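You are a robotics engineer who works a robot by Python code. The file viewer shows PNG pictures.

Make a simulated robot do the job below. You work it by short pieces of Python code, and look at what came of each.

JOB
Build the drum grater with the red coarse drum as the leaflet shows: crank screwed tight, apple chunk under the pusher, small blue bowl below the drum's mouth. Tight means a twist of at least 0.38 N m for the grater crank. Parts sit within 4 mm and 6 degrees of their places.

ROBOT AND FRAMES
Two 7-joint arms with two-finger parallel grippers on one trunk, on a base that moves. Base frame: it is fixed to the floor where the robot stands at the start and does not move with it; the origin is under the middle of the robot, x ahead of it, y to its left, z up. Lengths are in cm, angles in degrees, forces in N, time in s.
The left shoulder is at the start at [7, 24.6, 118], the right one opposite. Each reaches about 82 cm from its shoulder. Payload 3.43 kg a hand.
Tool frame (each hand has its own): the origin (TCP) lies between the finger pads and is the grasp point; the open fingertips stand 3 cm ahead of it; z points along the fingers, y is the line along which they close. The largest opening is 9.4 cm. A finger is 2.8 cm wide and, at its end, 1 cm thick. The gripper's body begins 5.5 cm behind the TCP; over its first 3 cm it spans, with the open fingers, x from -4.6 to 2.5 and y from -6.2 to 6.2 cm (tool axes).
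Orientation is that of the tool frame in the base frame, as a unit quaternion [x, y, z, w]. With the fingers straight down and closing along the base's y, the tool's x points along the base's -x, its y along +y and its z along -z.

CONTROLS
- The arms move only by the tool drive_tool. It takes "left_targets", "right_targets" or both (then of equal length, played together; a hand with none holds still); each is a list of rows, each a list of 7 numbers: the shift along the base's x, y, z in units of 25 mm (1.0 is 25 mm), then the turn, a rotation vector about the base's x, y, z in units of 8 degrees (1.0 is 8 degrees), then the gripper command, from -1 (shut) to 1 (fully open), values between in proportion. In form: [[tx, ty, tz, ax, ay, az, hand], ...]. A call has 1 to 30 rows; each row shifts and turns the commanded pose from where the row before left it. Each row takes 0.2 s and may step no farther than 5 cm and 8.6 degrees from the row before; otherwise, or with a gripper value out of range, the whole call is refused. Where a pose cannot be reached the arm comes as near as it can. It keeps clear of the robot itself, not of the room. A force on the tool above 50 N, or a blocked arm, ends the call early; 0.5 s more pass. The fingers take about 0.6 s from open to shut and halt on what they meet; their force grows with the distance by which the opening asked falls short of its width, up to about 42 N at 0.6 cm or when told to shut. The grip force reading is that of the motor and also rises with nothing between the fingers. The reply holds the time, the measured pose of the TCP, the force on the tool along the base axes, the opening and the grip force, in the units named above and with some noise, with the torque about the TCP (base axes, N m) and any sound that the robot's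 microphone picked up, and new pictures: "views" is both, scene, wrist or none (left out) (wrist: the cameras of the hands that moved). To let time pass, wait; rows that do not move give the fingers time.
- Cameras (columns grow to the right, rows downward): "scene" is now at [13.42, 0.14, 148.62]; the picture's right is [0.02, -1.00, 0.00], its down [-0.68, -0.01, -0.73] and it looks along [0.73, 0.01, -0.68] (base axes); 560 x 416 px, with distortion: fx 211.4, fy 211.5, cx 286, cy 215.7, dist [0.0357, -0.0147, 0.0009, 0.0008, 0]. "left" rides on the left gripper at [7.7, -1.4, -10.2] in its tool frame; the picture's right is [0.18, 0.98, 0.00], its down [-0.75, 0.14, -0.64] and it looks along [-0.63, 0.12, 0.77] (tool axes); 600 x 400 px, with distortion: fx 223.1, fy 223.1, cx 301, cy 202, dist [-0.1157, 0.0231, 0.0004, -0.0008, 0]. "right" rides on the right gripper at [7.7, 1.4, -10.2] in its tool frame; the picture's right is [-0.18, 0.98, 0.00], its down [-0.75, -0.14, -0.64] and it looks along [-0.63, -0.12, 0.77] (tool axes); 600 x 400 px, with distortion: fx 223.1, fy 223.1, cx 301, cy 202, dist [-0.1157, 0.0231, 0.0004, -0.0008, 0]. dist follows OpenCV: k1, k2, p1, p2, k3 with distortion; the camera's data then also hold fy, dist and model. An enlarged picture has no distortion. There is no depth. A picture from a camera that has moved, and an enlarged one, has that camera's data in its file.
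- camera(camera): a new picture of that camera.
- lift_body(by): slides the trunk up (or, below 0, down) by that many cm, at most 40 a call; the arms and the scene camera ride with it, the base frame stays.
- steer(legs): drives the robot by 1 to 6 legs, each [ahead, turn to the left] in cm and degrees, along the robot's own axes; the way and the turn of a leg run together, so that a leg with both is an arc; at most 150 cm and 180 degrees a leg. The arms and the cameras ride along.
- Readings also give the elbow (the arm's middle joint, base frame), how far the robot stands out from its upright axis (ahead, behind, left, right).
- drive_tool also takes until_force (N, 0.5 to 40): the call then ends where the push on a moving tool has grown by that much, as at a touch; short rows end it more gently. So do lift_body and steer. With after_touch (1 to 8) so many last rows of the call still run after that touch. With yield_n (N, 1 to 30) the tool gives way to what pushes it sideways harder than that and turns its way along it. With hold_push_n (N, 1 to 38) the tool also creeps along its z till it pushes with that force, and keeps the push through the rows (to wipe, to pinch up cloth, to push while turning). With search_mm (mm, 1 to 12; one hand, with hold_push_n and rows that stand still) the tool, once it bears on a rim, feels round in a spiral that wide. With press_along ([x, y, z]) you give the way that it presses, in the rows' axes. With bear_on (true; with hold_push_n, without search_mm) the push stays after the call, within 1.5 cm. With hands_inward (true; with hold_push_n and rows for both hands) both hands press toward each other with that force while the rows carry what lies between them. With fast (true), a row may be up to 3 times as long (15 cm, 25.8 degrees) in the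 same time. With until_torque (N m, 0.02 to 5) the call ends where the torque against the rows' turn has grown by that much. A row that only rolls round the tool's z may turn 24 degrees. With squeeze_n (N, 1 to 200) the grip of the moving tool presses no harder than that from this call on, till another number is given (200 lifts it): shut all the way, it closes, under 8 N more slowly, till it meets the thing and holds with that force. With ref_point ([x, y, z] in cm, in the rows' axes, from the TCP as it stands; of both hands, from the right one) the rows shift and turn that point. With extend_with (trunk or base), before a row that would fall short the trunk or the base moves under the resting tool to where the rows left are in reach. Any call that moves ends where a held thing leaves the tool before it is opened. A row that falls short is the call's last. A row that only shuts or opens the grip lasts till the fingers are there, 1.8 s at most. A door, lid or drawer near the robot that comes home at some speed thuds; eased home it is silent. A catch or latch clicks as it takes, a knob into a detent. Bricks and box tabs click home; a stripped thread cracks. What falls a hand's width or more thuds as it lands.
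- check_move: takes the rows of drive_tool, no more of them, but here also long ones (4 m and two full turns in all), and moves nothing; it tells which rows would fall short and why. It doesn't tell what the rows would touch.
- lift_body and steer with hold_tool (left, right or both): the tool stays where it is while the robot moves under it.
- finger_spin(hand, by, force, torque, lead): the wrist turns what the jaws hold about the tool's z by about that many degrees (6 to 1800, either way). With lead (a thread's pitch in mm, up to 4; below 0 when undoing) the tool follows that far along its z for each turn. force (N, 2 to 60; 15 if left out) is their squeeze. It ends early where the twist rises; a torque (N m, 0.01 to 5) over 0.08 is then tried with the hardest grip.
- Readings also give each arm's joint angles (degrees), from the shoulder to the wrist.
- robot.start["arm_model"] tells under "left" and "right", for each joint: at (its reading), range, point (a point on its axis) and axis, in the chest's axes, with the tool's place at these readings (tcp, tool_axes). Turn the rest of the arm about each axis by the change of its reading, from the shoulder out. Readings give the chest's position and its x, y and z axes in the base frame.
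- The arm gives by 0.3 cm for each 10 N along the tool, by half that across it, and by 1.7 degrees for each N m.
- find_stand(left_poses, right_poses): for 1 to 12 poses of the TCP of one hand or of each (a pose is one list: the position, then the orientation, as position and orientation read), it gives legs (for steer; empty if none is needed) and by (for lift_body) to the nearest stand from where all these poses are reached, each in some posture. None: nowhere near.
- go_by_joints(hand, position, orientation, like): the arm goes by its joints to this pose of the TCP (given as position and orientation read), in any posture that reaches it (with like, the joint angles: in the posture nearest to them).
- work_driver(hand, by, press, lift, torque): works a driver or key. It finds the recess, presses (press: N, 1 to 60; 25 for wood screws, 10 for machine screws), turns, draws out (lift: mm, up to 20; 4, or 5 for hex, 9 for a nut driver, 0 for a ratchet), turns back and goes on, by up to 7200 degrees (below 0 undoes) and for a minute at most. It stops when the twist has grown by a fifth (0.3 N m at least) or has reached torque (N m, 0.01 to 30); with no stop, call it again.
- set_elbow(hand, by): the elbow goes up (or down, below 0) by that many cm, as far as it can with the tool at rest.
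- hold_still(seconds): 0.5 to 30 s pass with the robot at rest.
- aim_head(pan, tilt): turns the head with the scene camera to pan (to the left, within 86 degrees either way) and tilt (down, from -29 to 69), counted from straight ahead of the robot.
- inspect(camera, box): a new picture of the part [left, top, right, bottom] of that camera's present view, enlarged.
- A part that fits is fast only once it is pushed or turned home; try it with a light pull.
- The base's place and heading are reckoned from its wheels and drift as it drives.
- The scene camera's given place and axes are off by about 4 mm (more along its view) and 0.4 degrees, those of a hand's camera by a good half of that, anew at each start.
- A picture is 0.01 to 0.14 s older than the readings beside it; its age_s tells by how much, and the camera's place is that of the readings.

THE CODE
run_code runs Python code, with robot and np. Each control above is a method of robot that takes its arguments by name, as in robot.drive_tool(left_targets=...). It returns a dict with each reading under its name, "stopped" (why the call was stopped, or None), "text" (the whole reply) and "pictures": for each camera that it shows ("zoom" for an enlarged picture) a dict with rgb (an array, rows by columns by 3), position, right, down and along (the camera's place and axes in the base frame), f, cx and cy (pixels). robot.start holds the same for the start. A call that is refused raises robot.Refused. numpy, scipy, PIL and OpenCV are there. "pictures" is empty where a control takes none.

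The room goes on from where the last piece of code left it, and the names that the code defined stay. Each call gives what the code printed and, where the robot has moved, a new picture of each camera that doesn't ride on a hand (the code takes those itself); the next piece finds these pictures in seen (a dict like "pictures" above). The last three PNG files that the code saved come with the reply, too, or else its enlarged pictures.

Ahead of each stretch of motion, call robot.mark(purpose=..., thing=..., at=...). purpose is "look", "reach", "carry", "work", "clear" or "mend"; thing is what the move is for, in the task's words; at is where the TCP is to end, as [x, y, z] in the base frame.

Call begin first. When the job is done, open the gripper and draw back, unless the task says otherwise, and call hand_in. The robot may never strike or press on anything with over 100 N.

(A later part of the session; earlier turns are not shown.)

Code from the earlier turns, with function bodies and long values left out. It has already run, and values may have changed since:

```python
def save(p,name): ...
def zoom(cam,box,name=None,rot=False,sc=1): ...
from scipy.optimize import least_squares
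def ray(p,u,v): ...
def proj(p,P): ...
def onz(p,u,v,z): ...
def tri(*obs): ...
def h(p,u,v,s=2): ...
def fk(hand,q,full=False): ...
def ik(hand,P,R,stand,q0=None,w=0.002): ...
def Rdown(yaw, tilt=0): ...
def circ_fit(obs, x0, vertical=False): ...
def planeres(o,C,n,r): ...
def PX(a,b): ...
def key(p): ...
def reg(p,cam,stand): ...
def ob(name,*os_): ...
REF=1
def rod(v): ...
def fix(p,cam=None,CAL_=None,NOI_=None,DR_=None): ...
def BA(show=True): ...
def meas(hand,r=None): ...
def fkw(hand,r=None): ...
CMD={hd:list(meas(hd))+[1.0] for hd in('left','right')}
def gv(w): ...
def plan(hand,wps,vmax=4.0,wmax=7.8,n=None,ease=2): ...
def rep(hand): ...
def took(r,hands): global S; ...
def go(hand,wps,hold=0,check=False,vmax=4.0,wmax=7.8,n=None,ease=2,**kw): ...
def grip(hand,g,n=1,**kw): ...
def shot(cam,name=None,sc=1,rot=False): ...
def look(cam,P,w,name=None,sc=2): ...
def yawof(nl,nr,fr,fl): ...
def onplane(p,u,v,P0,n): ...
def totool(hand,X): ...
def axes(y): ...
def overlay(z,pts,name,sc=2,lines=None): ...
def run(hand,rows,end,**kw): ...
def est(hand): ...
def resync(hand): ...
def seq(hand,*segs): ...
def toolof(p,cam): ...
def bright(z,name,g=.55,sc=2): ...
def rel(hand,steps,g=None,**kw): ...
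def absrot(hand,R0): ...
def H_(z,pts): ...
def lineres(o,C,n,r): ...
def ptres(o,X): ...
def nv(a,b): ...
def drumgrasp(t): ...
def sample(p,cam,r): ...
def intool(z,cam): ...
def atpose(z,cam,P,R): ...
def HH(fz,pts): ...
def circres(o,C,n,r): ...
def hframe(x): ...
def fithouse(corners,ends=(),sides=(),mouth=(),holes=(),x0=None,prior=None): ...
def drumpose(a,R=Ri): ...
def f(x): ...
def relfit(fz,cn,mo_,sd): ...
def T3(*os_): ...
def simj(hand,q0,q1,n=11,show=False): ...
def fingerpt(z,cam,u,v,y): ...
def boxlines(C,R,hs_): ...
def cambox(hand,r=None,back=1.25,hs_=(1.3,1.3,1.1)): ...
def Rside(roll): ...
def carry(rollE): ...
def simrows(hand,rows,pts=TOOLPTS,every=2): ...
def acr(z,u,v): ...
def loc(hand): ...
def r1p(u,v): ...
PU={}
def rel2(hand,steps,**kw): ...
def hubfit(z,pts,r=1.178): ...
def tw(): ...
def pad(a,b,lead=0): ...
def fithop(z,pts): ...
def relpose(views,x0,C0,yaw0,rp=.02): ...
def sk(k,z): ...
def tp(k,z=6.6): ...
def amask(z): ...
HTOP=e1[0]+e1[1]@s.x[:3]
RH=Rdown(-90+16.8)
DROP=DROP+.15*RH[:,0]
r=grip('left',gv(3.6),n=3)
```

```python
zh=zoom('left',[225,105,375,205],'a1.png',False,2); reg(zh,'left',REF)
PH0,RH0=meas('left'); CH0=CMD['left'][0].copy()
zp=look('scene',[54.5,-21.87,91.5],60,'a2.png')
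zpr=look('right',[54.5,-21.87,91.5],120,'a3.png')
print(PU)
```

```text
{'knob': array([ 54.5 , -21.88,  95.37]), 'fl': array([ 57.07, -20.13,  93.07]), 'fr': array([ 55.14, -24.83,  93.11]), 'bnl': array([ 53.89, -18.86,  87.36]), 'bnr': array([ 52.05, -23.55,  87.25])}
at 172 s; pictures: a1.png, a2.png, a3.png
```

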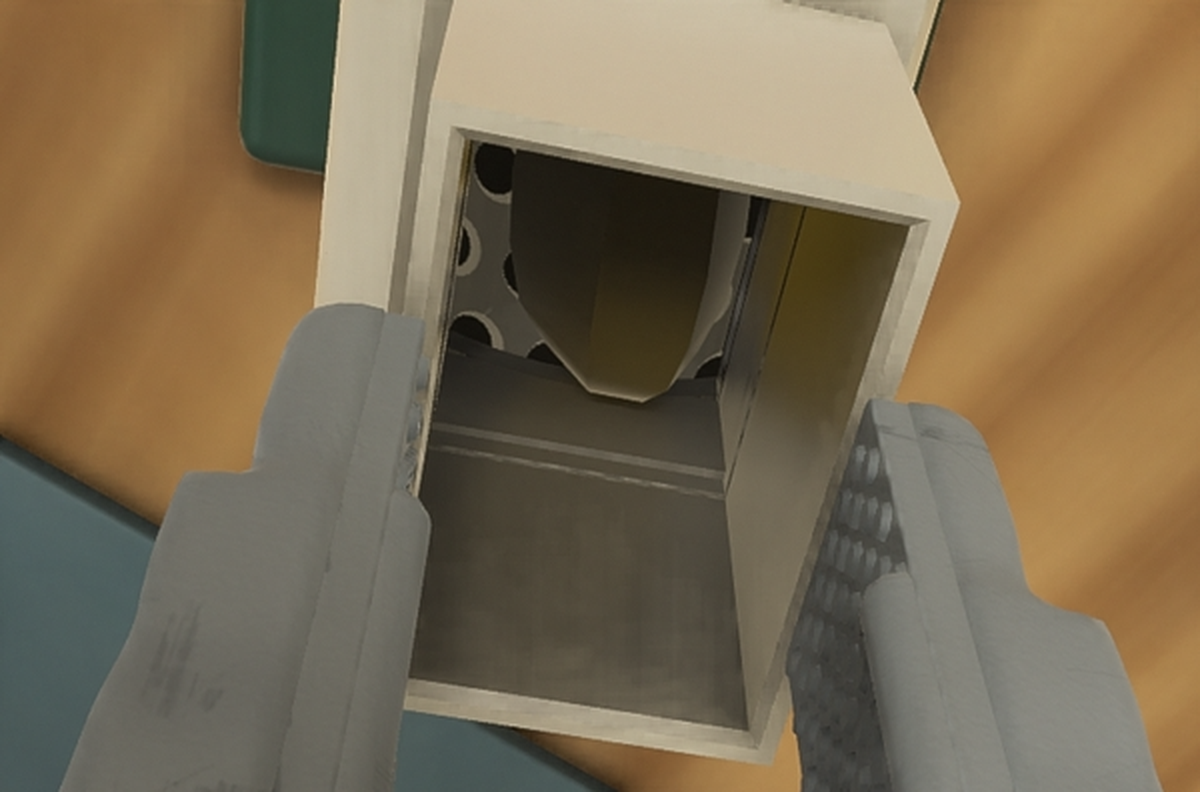

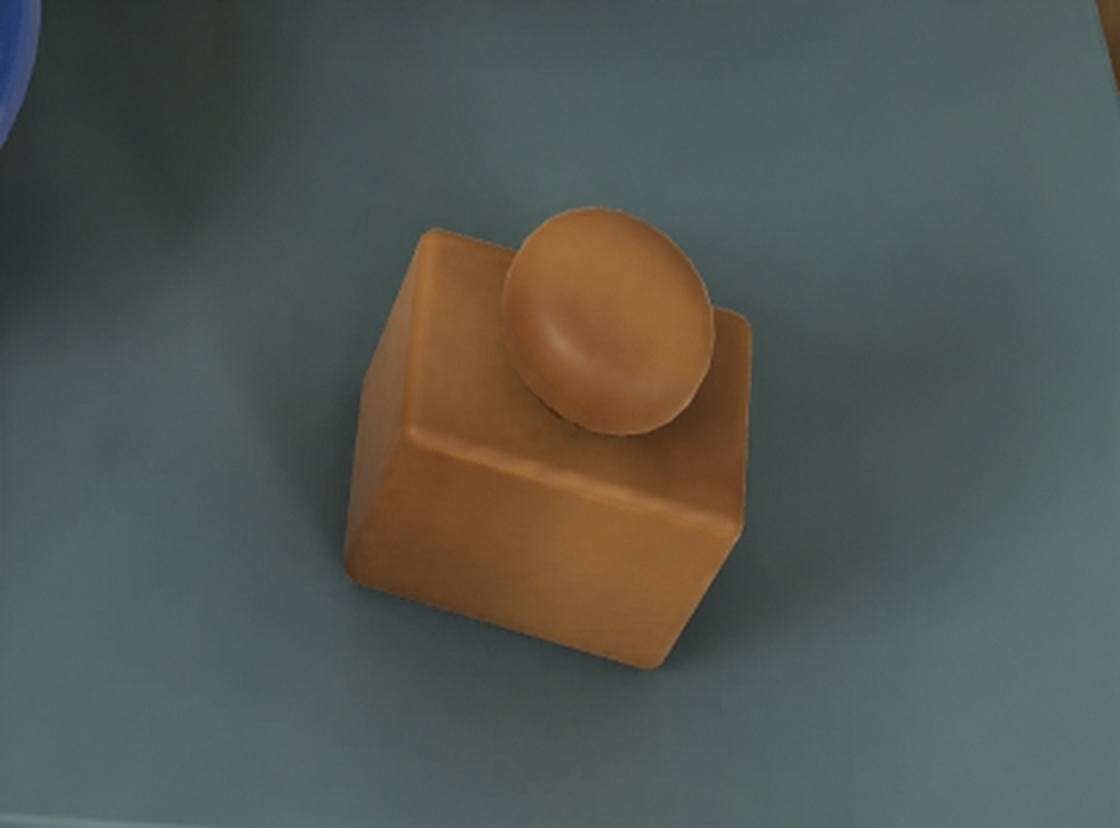

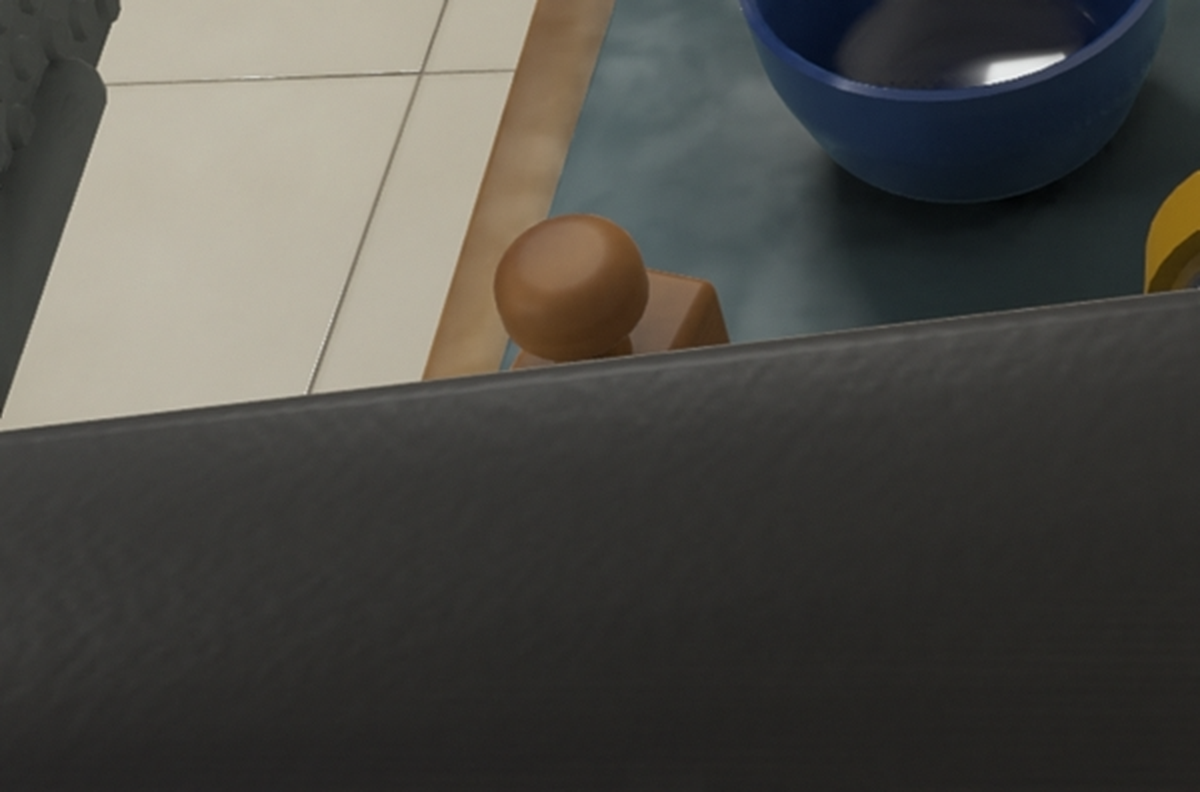

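```python
zt=intool(zh,'left')
for zz in (3.2,3.35):
    for nm,pts,dz in (('outer',[(429,100),(959,203),(771,765)],0),('cham',[(451,126),(929,220),(757,747)],0),('inner',[(468,139),(908,226),(747,730)],0.12)):
        X=np.array([onz(*h(zt,*p),zz+dz) for p in pts]); c=(X[0]+X[2])/2
        print(zz,nm,X[:,:2].round(2).tolist(),'centre',c[:2].round(2),'size',np.linalg.norm(X[1]-X[0]).round(2),np.linalg.norm(X[2]-X[1]).round(2),'ang',np.degrees(np.arctan2(*(X[1]-X[2])[[1,0]])).round(1), np.degrees(np.arctan2(-(X[1]-X[0])[0],(X[1]-X[0])[1])).round(1))
fz=fix(zp)
X=np.array([onz(*h(fz,*p),93.1) for p in [(427,226),(753,312),(741,534),(407,431)]]); print(X, X.mean(0))
print([np.degrees(np.arctan2(*(X[(i+1)%4]-X[i])[[1,0]])).round(1) for i in range(4)])
PUC=np.array([54.5,-21.87,93.1])
for yaw in (-112,):
    Rp=Rdown(yaw)
    wps=[(CMD['left'][0]+[0,-1,4],RH,gv(4.5)),([60,5,116],Rdown(-90),gv(6)),(PUC+[0,1.5,13],Rp,gv(6)),(PUC+[0,0,9],Rp,gv(6))]
    rows,end=plan('left',wps); simrows('left',rows)
    go('left',wps+[(PUC+[0,0,2],Rp,gv(6))],check=True)
```

```text
3.2 outer [[2.89, -2.09], [2.87, 2.19], [-3.12, 2.14]] centre [-0.11  0.03] size 4.28 5.99 ang 0.4 0.3
3.2 cham [[2.73, -1.9], [2.69, 2.0], [-2.91, 1.94]] centre [-0.09  0.02] size 3.89 5.6 ang 0.5 0.5
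3.2 inner [[2.61, -1.75], [2.57, 1.87], [-2.81, 1.82]] centre [-0.1   0.03] size 3.63 5.37 ang 0.5 0.6
3.35 outer [[2.84, -2.09], [2.82, 2.23], [-3.24, 2.18]] centre [-0.2   0.05] size 4.32 6.05 ang 0.4 0.3
3.35 cham [[2.67, -1.9], [2.64, 2.03], [-3.03, 1.98]] centre [-0.18  0.04] size 3.93 5.67 ang 0.5 0.5
3.35 inner [[2.55, -1.76], [2.51, 1.91], [-2.92, 1.86]] centre [-0.18  0.05] size 3.67 5.43 ang 0.5 0.6
[[ 57.   -20.18  93.1 ]
 [ 55.23 -24.82  93.1 ]
 [ 52.16 -23.56  93.1 ]
 [ 54.07 -19.03  93.1 ]] [ 54.61 -21.9   93.1 ]
[np.float64(-111.0), np.float64(157.8), np.float64(67.2), np.float64(-21.3)]
0 [ 64.06  28.82 115.6 ] zmin 112.6 wall -25.4 wrist [ 64.  29. 135.] [ 147.   80.   45.  121.  -36. -118.   11.] 0.0
2 [ 63.69  24.69 118.19] zmin 115.2 wall -25.4 wrist [ 64.  25. 137.] [ 145.   73.   50.  121.  -31. -116.   12.] 0.0
4 [ 62.39  17.3  117.54] zmin 114.5 wall -26.1 wrist [ 62.  17. 137.] [ 141.   61.   55.  123.  -32. -106.   12.] 0.0
6 [ 60.97   9.95 116.71] zmin 113.7 wall -26.8 wrist [ 61.  10. 136.] [135.  48.  61. 123. -33. -97.  14.] 0.0
8 [ 59.51   2.64 115.59] zmin 112.6 wall -27.7 wrist [ 60.   3. 135.] [130.  35.  66. 119. -34. -92.  15.] 0.0
10 [ 57.82  -4.52 113.99] zmin 111.0 wall -28.9 wrist [ 58.  -5. 133.] [125.  21.  70. 112. -35. -88.  16.] 0.0
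12 [ 56.1  -11.5  111.75] zmin 108.7 wall -29.6 wrist [ 56. -11. 131.] [121.   8.  72. 103. -37. -86.  15.] 0.0
14 [ 54.72 -18.03 108.31] zmin 105.3 wall -30.0 wrist [ 55. -18. 127.] [115.  -5.  73.  92. -40. -85.  11.] 0.0
16 [ 54.5  -21.53 103.31] zmin 100.3 wall -29.7 wrist [ 54. -22. 122.] [108. -13.  70.  83. -45. -83.   7.] 0.0
17 [ 54.5  -21.87 102.1 ] zmin 99.1 wall -29.7 wrist [ 54. -22. 121.] [106. -14.  69.  82. -46. -82.   7.] 0.0
19 every row is in reach
at 172 s; pictures: scene
```

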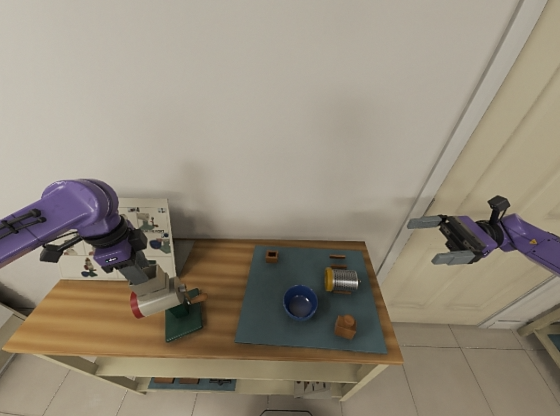

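```python
HM=np.array([64.17,28.73,110.95]) # hopper mouth centre in measured frame
Rp=Rdown(-111.8); PUC=np.array([54.55,-21.88,93.1])
robot.mark(purpose='reach',thing='pusher',at=[float(x) for x in PUC+[0,0,2]])
wps=[(CMD['left'][0]+[0,-0.5,3.5],RH,gv(4.0)),([60,5,115],Rdown(-90),gv(5.5)),(PUC+[0,1.5,12],Rp,gv(5.5)),(PUC+[0,0,7.5],Rp,gv(5.5))]
r=go('left',wps,squeeze_n=200)
p=shot('left','a1.png',2)
zq=look('left',PUC+[0,0,-1],130,'a2.png')
zs=look('scene',PUC+[0,0,2],80,'a3.png')
```

```text
| left joints allow a turn about the tool's z of: [200.0, -60.0]
left t 175.7 P [ 54.38 -21.97 100.54] dP [-0.17 -0.09 -0.06] dFK [-0.21 -0.01 -0.05] dR [0.25 0.03 0.2 ] F [-0.4, 0.5, -0.7] T [-0.01, 0.01, 0.01] open 5.57 0.1 q [106.6, -15.8, 66.4, 81.2, -46.0, -78.2, 6.0] chest [19.94, -1.18, 125.67]
at 176 s; pictures: scene, a1.png, a2.png, a3.png
```

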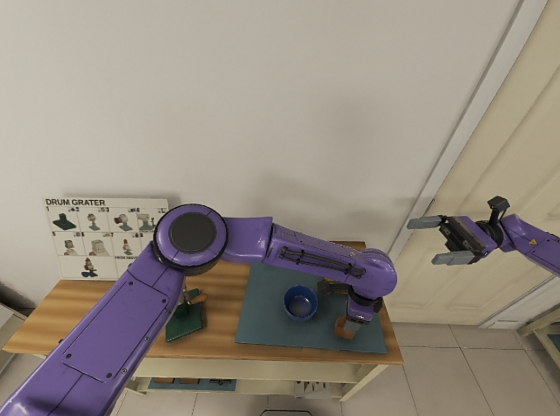

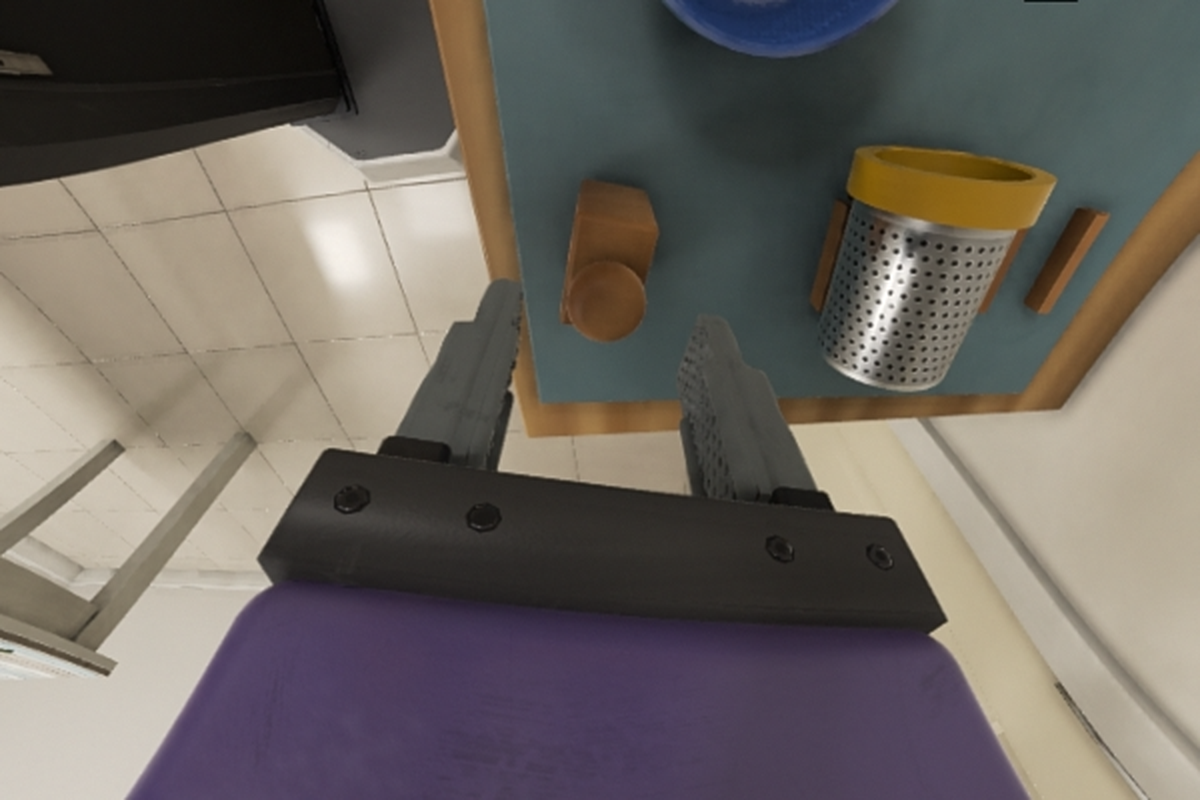

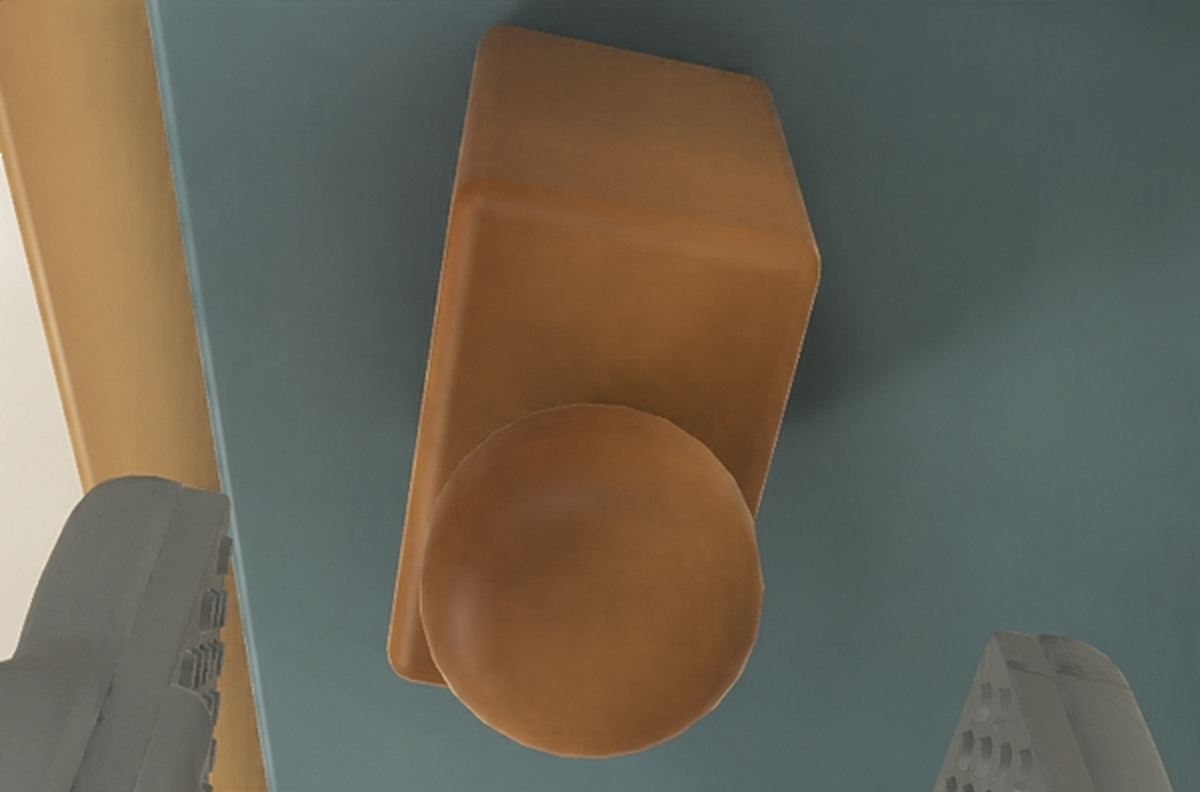

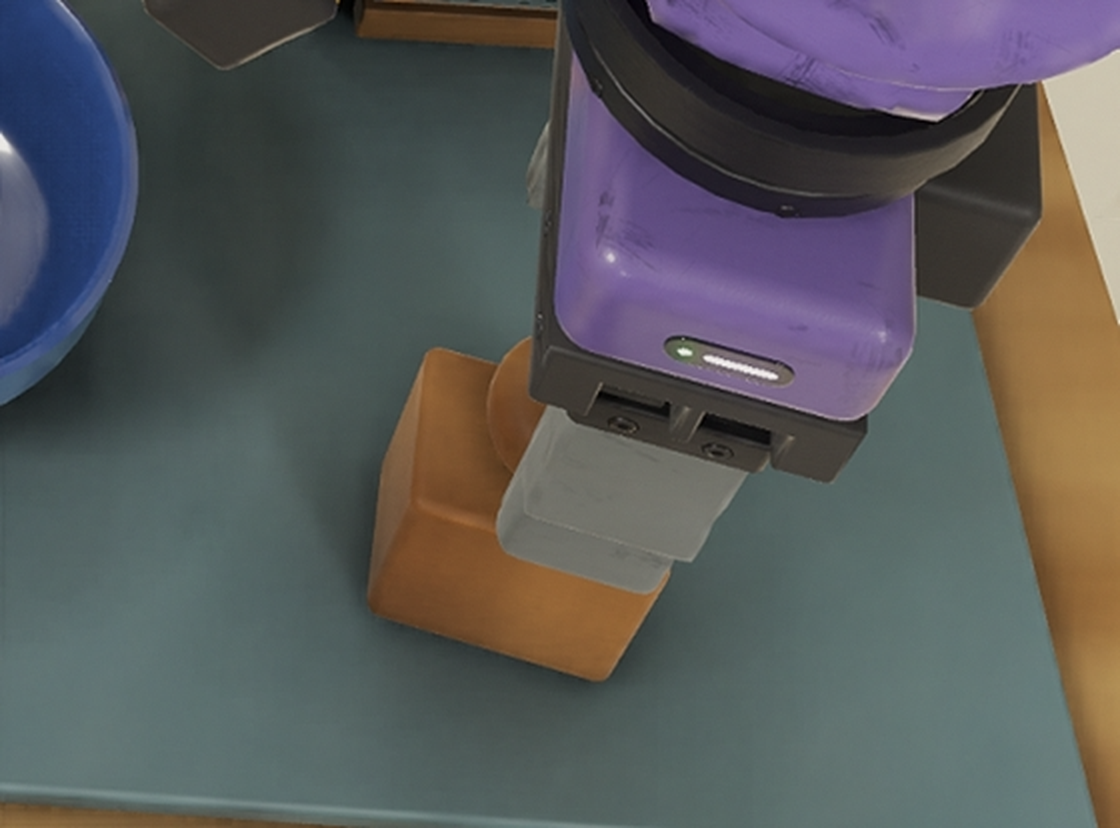

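```python
def boxres(o,C,R,hs,r):
    O,d=ray(*o); O=R.T@(O-C); d=R.T@d; t0=-O@d; t=t0+np.linspace(-6,6,1201); X=O+t[:,None]*d
    q=np.abs(X)-(np.array(hs)-r); sd=np.linalg.norm(np.maximum(q,0),axis=1)+np.minimum(q.max(1),0)
    return sd.min()-r
Lp=[(478,48),(466,120),(450,220),(430,360),(408,510),(388,650),(396,675),(430,685),(500,26),(560,37),(650,55),(750,75),(768,88),(790,160),(817,245),(819,280),(790,390),(760,505)]
Sp=[(421,236),(365,375),(345,562),(357,582),(500,627),(645,669),(664,660),(700,600),(742,530),(747,430),(751,325),(735,311),(500,246),(440,229)]
fl_=fix(zq); fs_=fix(zp)
def f(x):
    R=rod([0,0,np.radians(x[3])]); C=np.array([x[0],x[1],x[2]+x[6]])
    return np.r_[[boxres(h(fl_,*p),C,R,x[4:7],x[7]) for p in Lp],[boxres(h(fs_,*p),C+x[8:11],R,x[4:7],x[7]) for p in Sp],x[8:11]*0.1,(x[2]-87.2)*0.1,(x[7]-.25)*.1]
s=least_squares(f,[54.55,-21.88,87.2,-22,1.68,2.53,2.95,.25,0,0,0]); print(s.x,np.abs(s.fun).max()); PB=s.x.copy()
P,R=meas('left'); print('in tool',R.T@(np.r_[PB[:2],PB[2]+2*PB[6]]-P))
ft=intool(zq,'left')
def f2(x):
    R=rod([0,0,np.radians(x[3])]); return np.r_[[boxres(h(ft,*p),x[:3]+[0,0,PB[6]],R,PB[[5,4,6]],PB[7]) for p in Lp]]
s2=least_squares(f2,[0,0,7.4,0]); print(s2.x,np.abs(s2.fun).max())
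```

```text
[ 54.39 -22.08  87.19 -21.75   1.68   2.52   3.08   0.25   0.13   0.27   0.01] 0.027477077569853632
in tool [-0.13  0.06  7.19]
[-0.18  0.06  7.26  0.16] 0.01893604904297075
at 176 s; pictures: none, as the robot has not moved
```

```python
G=CMD['left'][0]+[0,-0.16,0]; G[2]=95.3
r=go('left',[(G,Rp,gv(4.8))],vmax=2.5)
zq2=look('left',PUC+[0,0,-1],170,'a2.png')
r=grip('left',-1,n=1,squeeze_n=30)
print(r['left_opening'],r['left_grasp_force'],r['left_contact_force'])
zq3=zoom('left',[200,70,400,270],'a1.png',False,2); reg(zq3,'left',REF)
zs=look('scene',PUC+[0,0,0],70,'a3.png')
```

```text
| left joints allow a turn about the tool's z of: [190.0, -50.0]
left t 177.5 P [ 54.58 -22.06  95.12] dP [ 0.03 -0.02 -0.18] dFK [-0.05  0.12 -0.05] dR [0.09 0.06 0.2 ] F [-0.4, 0.1, 0.4] T [-0.02, -0.01, 0.01] open 4.7 0.0 q [100.4, -18.0, 61.9, 78.0, -51.4, -73.5, 4.4] chest [19.9, -1.2, 125.65]
  | left_mean force: [-0.01, 0.27, 0.36]
  | right_mean force: [0.38, 0.14, 0.16]
  | left joints allow a turn about the tool's z of: [190.0, -50.0]
left t 178.3 P [ 54.61 -22.05  95.08] dP [ 0.06 -0.01 -0.22] dFK [ 0.01  0.08 -0.03] dR [0.09 0.06 0.2 ] F [0.3, -0.7, 0.4] T [-0.06, 0.0, -0.01] open 3.34 27.1 q [100.4, -18.0, 61.9, 77.9, -51.4, -73.4, 4.4] chest [19.92, -1.19, 125.65]
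3.34 27.1 [0.3, -0.7, 0.4]
at 178 s; pictures: scene, a2.png, a1.png, a3.png
```

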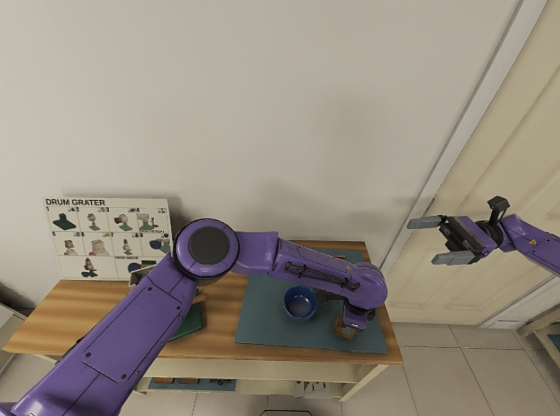

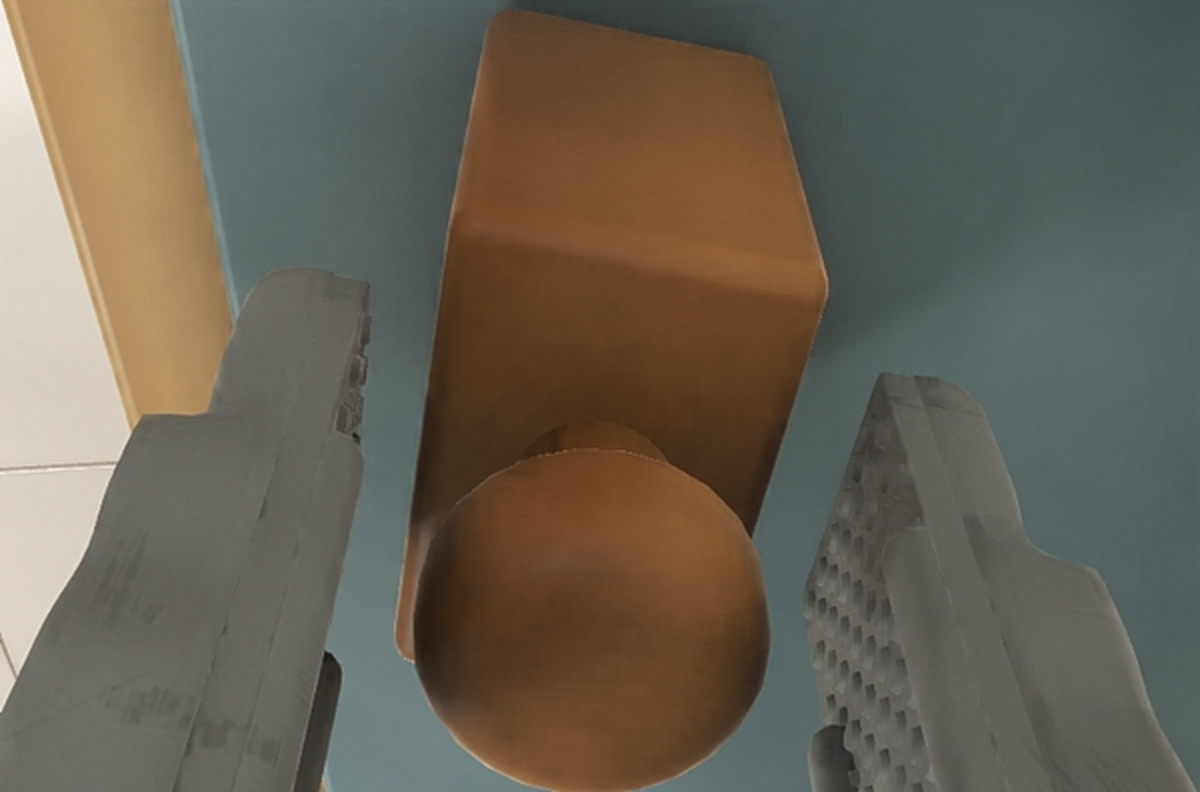

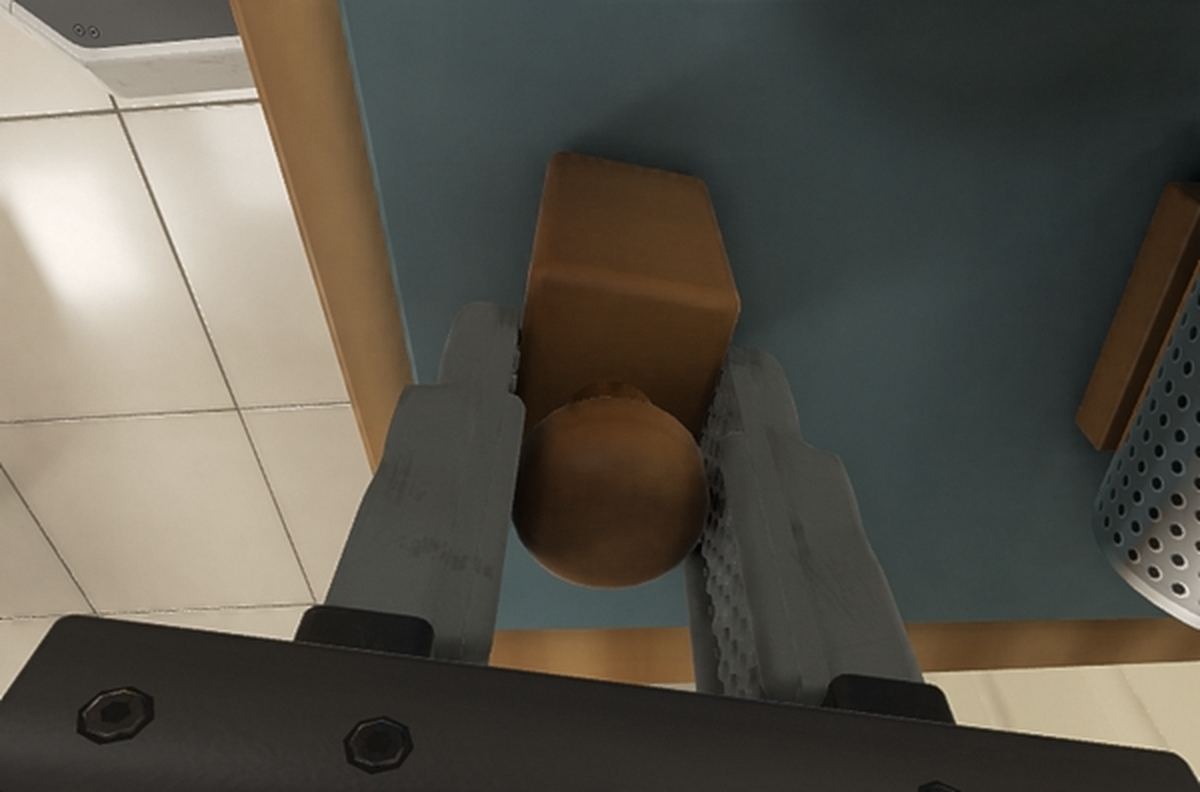

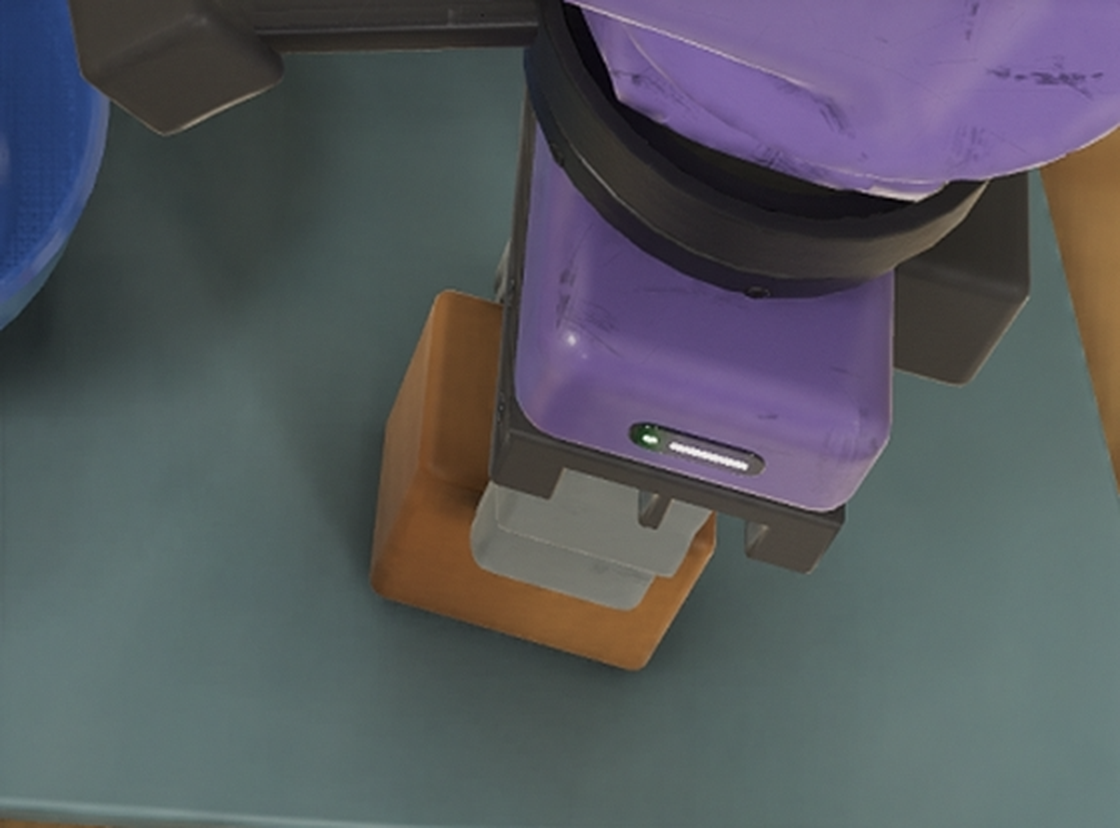

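```python
ft=intool(zq3,'left'); Lp3=[(550,162),(540,225),(528,290),(565,152),(630,164),(695,176),(707,185),(722,240),(740,300),(738,318),(728,350)]
def f2(x):
    R=rod([0,0,np.radians(x[3])]); return np.r_[[boxres(h(ft,*p),x[:3]+[0,0,PB[6]],R,PB[[5,4,6]],PB[7]) for p in Lp3],(x[2]-1.74)*.3]
s2=least_squares(f2,[0,0,1.8,0]); print(s2.x,np.abs(s2.fun).max()); PT=s2.x.copy()
OV=np.array([64.14,28.85,0])-RH@np.r_[PT[:2],0]; OV[2]=111.05+7.9+0.8
wps=[(CMD['left'][0]+[0,0.3,6],Rp,-1),([57.5,-6,114],Rdown(-98),-1),([62.5,18,121.5],Rdown(-80),-1),(OV+[0,-1,1.6],RH,-1),(OV,RH,-1)]
rows,end=plan('left',wps); simrows('left',rows)
go('left',wps+[(OV-[0,0,5.6],RH,-1)],check=True); print(OV)
```

```text
[-0.07 -0.02  1.9  -0.2 ] 0.048006169290443414
0 [ 54.55 -22.03  96.57] zmin 93.6 wall -29.6 wrist [ 55. -22. 116.] [102. -17.  63.  79. -50. -75.   5.] 0.0
2 [ 54.6  -21.33 102.88] zmin 99.9 wall -29.7 wrist [ 55. -21. 122.] [110. -14.  68.  83. -43. -79.   7.] 0.0
4 [ 55.52 -16.23 108.37] zmin 105.4 wall -29.5 wrist [ 56. -16. 127.] [118.  -2.  70.  95. -39. -82.  12.] 0.0
6 [ 56.77  -9.72 112.18] zmin 109.2 wall -29.2 wrist [ 57. -10. 131.] [123.  11.  70. 106. -36. -84.  14.] 0.0
8 [ 58.12  -2.94 115.45] zmin 112.5 wall -28.7 wrist [ 58.  -3. 134.] [129.  24.  69. 114. -32. -89.  15.] 0.0
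10 [ 59.61   3.95 118.43] zmin 115.4 wall -27.7 wrist [ 60.   4. 137.] [134.  37.  66. 118. -28. -95.  16.] 0.0
12 [ 61.14  11.09 120.66] zmin 117.7 wall -26.7 wrist [ 61.  11. 140.] [ 140.   49.   61.  120.  -25. -104.   15.] 0.0
14 [ 62.6   18.53 121.5 ] zmin 118.5 wall -25.9 wrist [ 63.  19. 140.] [ 146.   61.   55.  120.  -24. -112.   15.] 0.0
16 [ 63.98  26.06 121.42] zmin 118.4 wall -25.2 wrist [ 64.  26. 140.] [ 150.   72.   50.  117.  -25. -123.   15.] 0.0
18 [ 64.13  28.93 119.75] zmin 116.8 wall -25.4 wrist [ 64.  29. 139.] [ 151.   77.   47.  118.  -28. -125.   14.] 0.0
20 every row is in reach
[ 64.13  28.93 119.75]
at 178 s; pictures: scene
```

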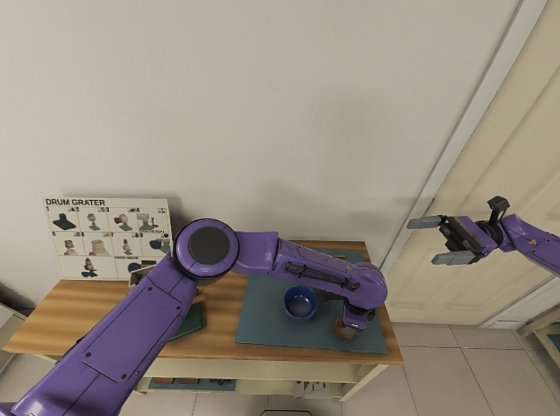

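```python
robot.mark(purpose='carry',thing='pusher into the hopper',at=[float(x) for x in OV-[0,0,5.4]])
r=go('left',wps)
zl=zoom('left',[225,60,385,167],'a1.png',False,2); reg(zl,'left',REF)
zs=look('scene',HTOP+[0,0,0],60,'a2.png')
zr=look('right',HTOP+[0,0,0],60,'a3.png')
```

```text
| left joints allow a turn about the tool's z of: [190.0, -160.0]
left t 182.6 P [ 64.2   28.91 119.72] dP [ 0.07 -0.02 -0.03] dFK [ 0.    0.   -0.04] dR [-0.02  0.16  0.19] F [-0.1, 0.3, -1.2] T [0.02, 0.01, -0.02] open 3.33 26.1 q [150.4, 77.6, 47.9, 117.7, -28.2, -124.9, 14.6] chest [19.94, -1.16, 125.65]
at 183 s; pictures: scene, a1.png, a2.png, a3.png
```

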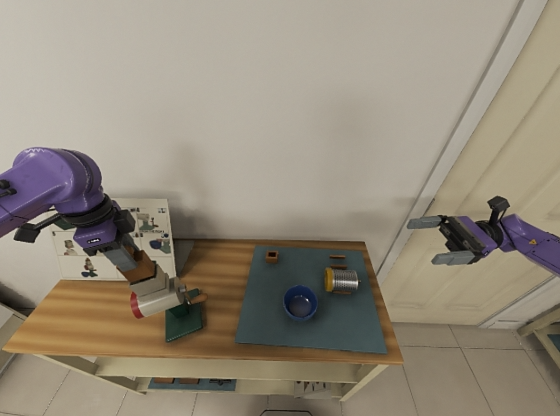

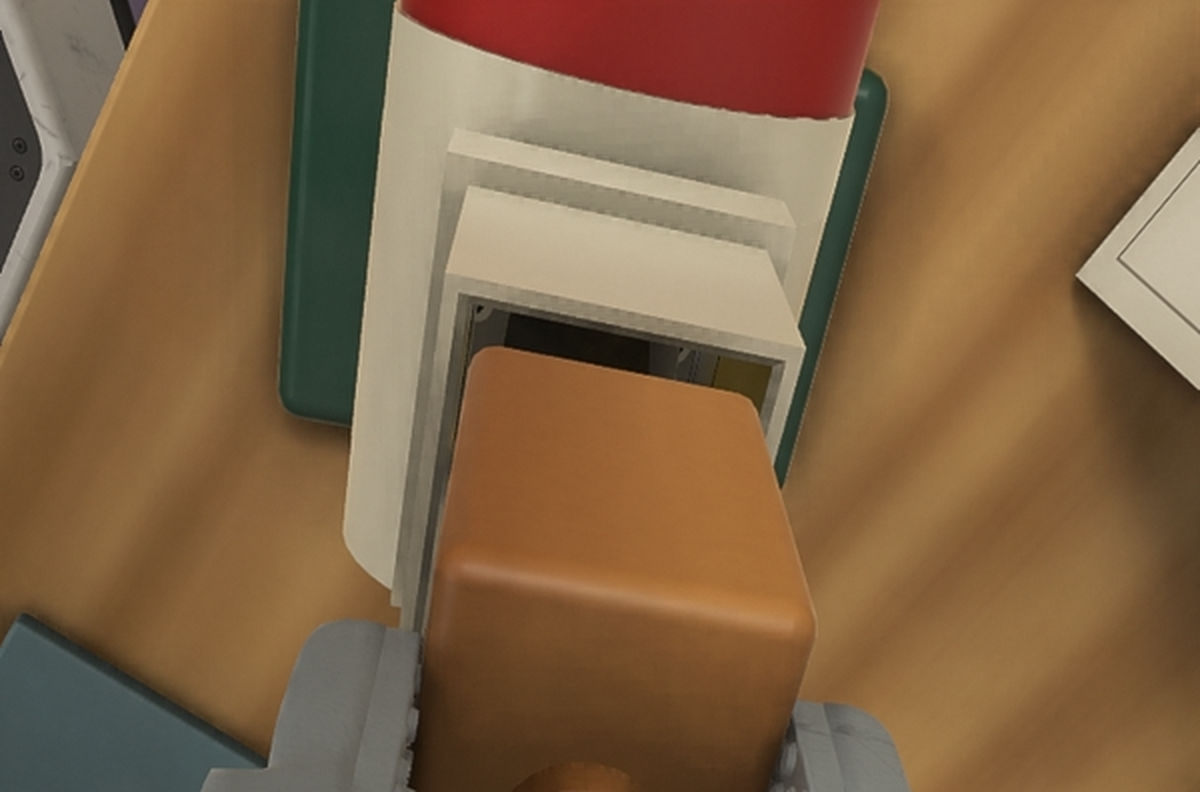

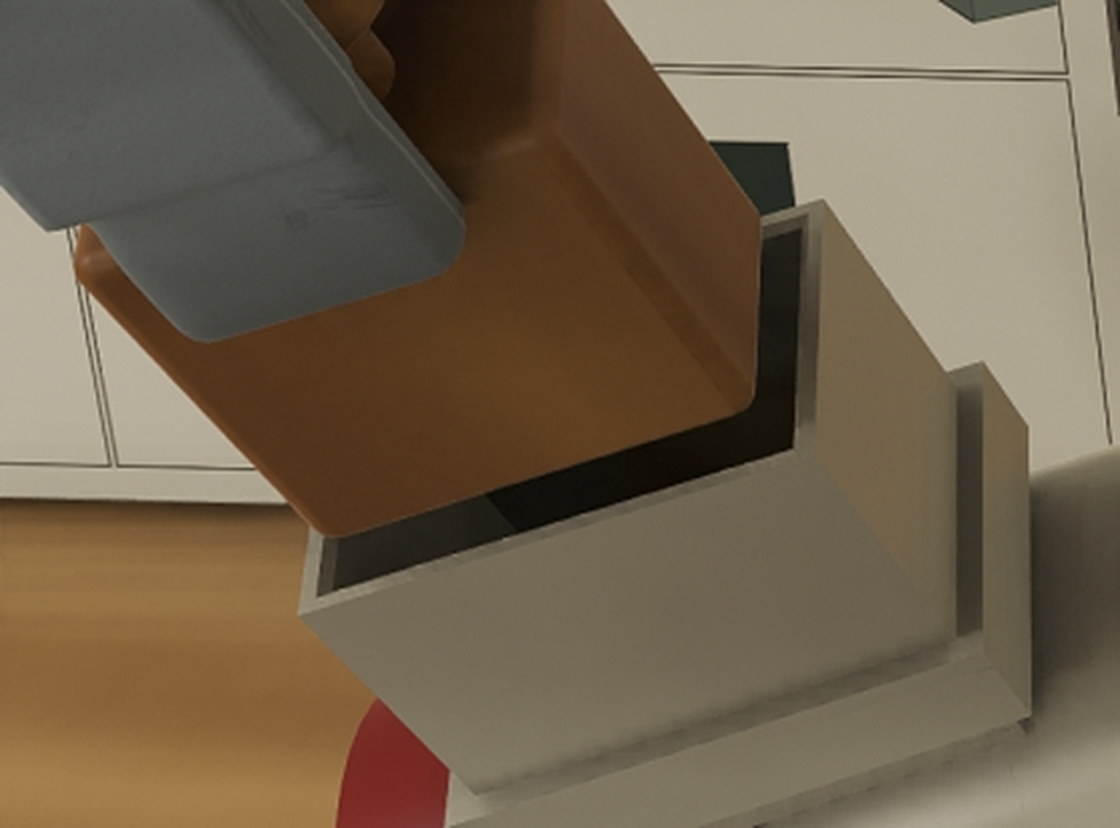

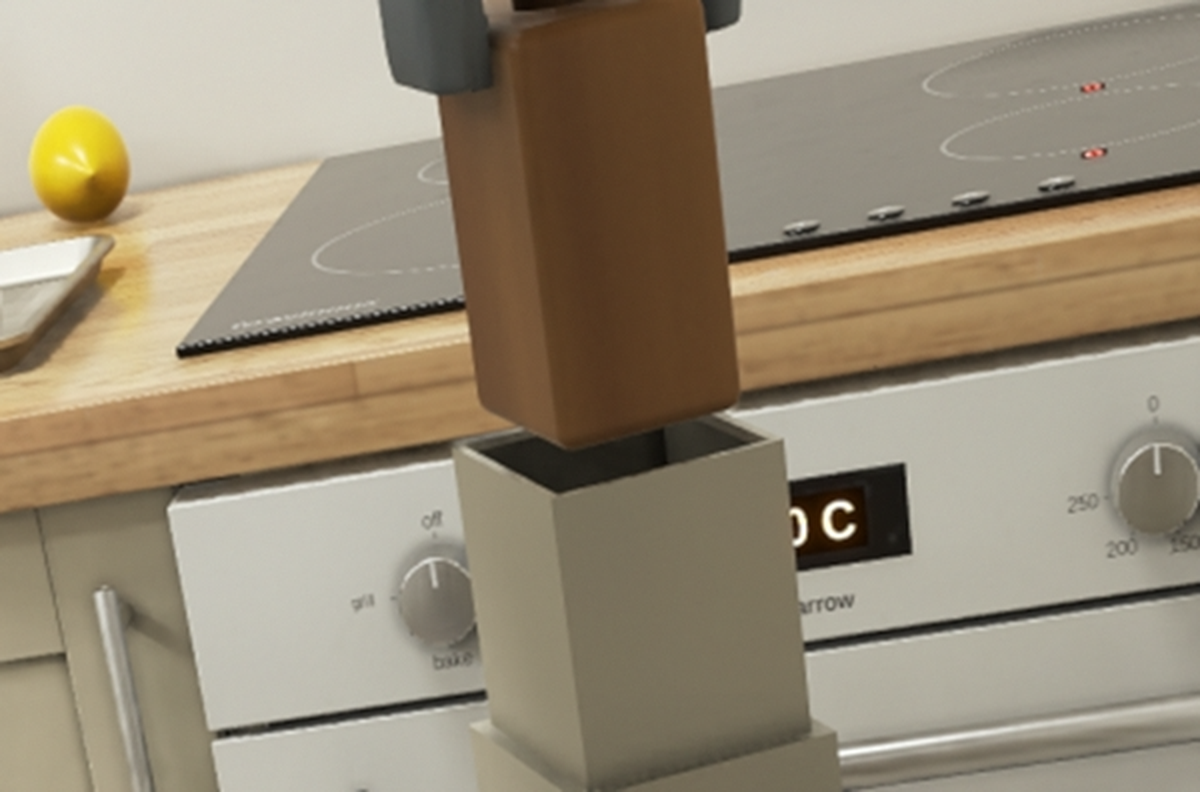

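```python
Bh=np.stack([RH[:,1],RH[:,0],[0,0,1]],1)  # f (far), l (left), up
def hp(sf,sl,w=4.28,l=5.99): return Bh@np.array([sf*w/2,sl*l/2,0])
V=[(fix(zl),[((446,274),(-1,1)),((805,346),(1,1))],[(468,368),(452,470),(437,560),(427,630),(495,346),(600,367),(735,393),(754,408),(785,515),(814,615),(814,645),(797,700)]),
   (fix(zs),[((299,613),(-1,1)),((815,456),(-1,-1)),((822,200),(1,-1))],[(77,275),(200,410),(310,527),(335,538),(500,487),(740,413),(754,395),(757,300),(760,222),(710,143),(620,17)]),
   (fix(zr),[((455,445),(-1,1)),((556,495),(-1,-1)),((783,439),(1,-1))],[(440,105),(460,255),(479,398),(520,425),(572,448),(650,429),(728,408),(739,390),(722,210),(706,40)])]
def f(x):
    out=[]; R=rod(np.radians(x[3:6]))@Bh
    for i,(fz,cs,ss) in enumerate(V):
        C=HM+x[6+3*i:9+3*i]
        for p,sg in cs: out+=list(ptres(h(fz,*p),C+hp(*sg)))
        Cp=C+Bh@x[:3]+R@[0,0,PB[6]]
        out+=[boxres(h(fz,*p),Cp,R,PB[4:7],PB[7]) for p in ss]
        out+=list(x[6+3*i:9+3*i]*0.05)
    return np.array(out)
s=least_squares(f,np.r_[0,0,.8,np.zeros(12)]); print(s.x,np.abs(s.fun).max()); RELP=s.x.copy()
```

```text
[-0.04  0.01  0.55  0.38  0.4   0.23  0.04  0.02  0.08  0.21  0.15  0.13  0.23  0.68 -0.36] 0.04031713178562013
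at 183 s; pictures: none, as the robot has not moved
```

```python
r=rel2('left',[([0.02,0,-4.4],0,9,-1),([0,0,-1.15],0,6,-1)],until_force=4)
print(r['stopped'],r['left_position'],r['left_contact_force'])
zs=look('scene',HTOP+[0,0,0],60,'a2.png')
zr=look('right',HTOP+[0,0,0],60,'a3.png')
```

```text
| left joints allow a turn about the tool's z of: [180.0, -170.0]
left t 186.0 P [ 64.12  28.84 114.18] dP [-0.03 -0.09 -0.02] dFK [-0.03 -0.01 -0.02] dR [0.07 0.09 0.19] F [0.4, -0.4, 0.8] T [0.0, 0.0, -0.02] open 3.33 27.3 q [145.2, 80.9, 45.3, 121.3, -39.5, -116.4, 10.1] chest [19.93, -1.15, 125.65]
None [64.12, 28.84, 114.18] [0.4, -0.4, 0.8]
at 186 s; pictures: scene, a2.png, a3.png
```

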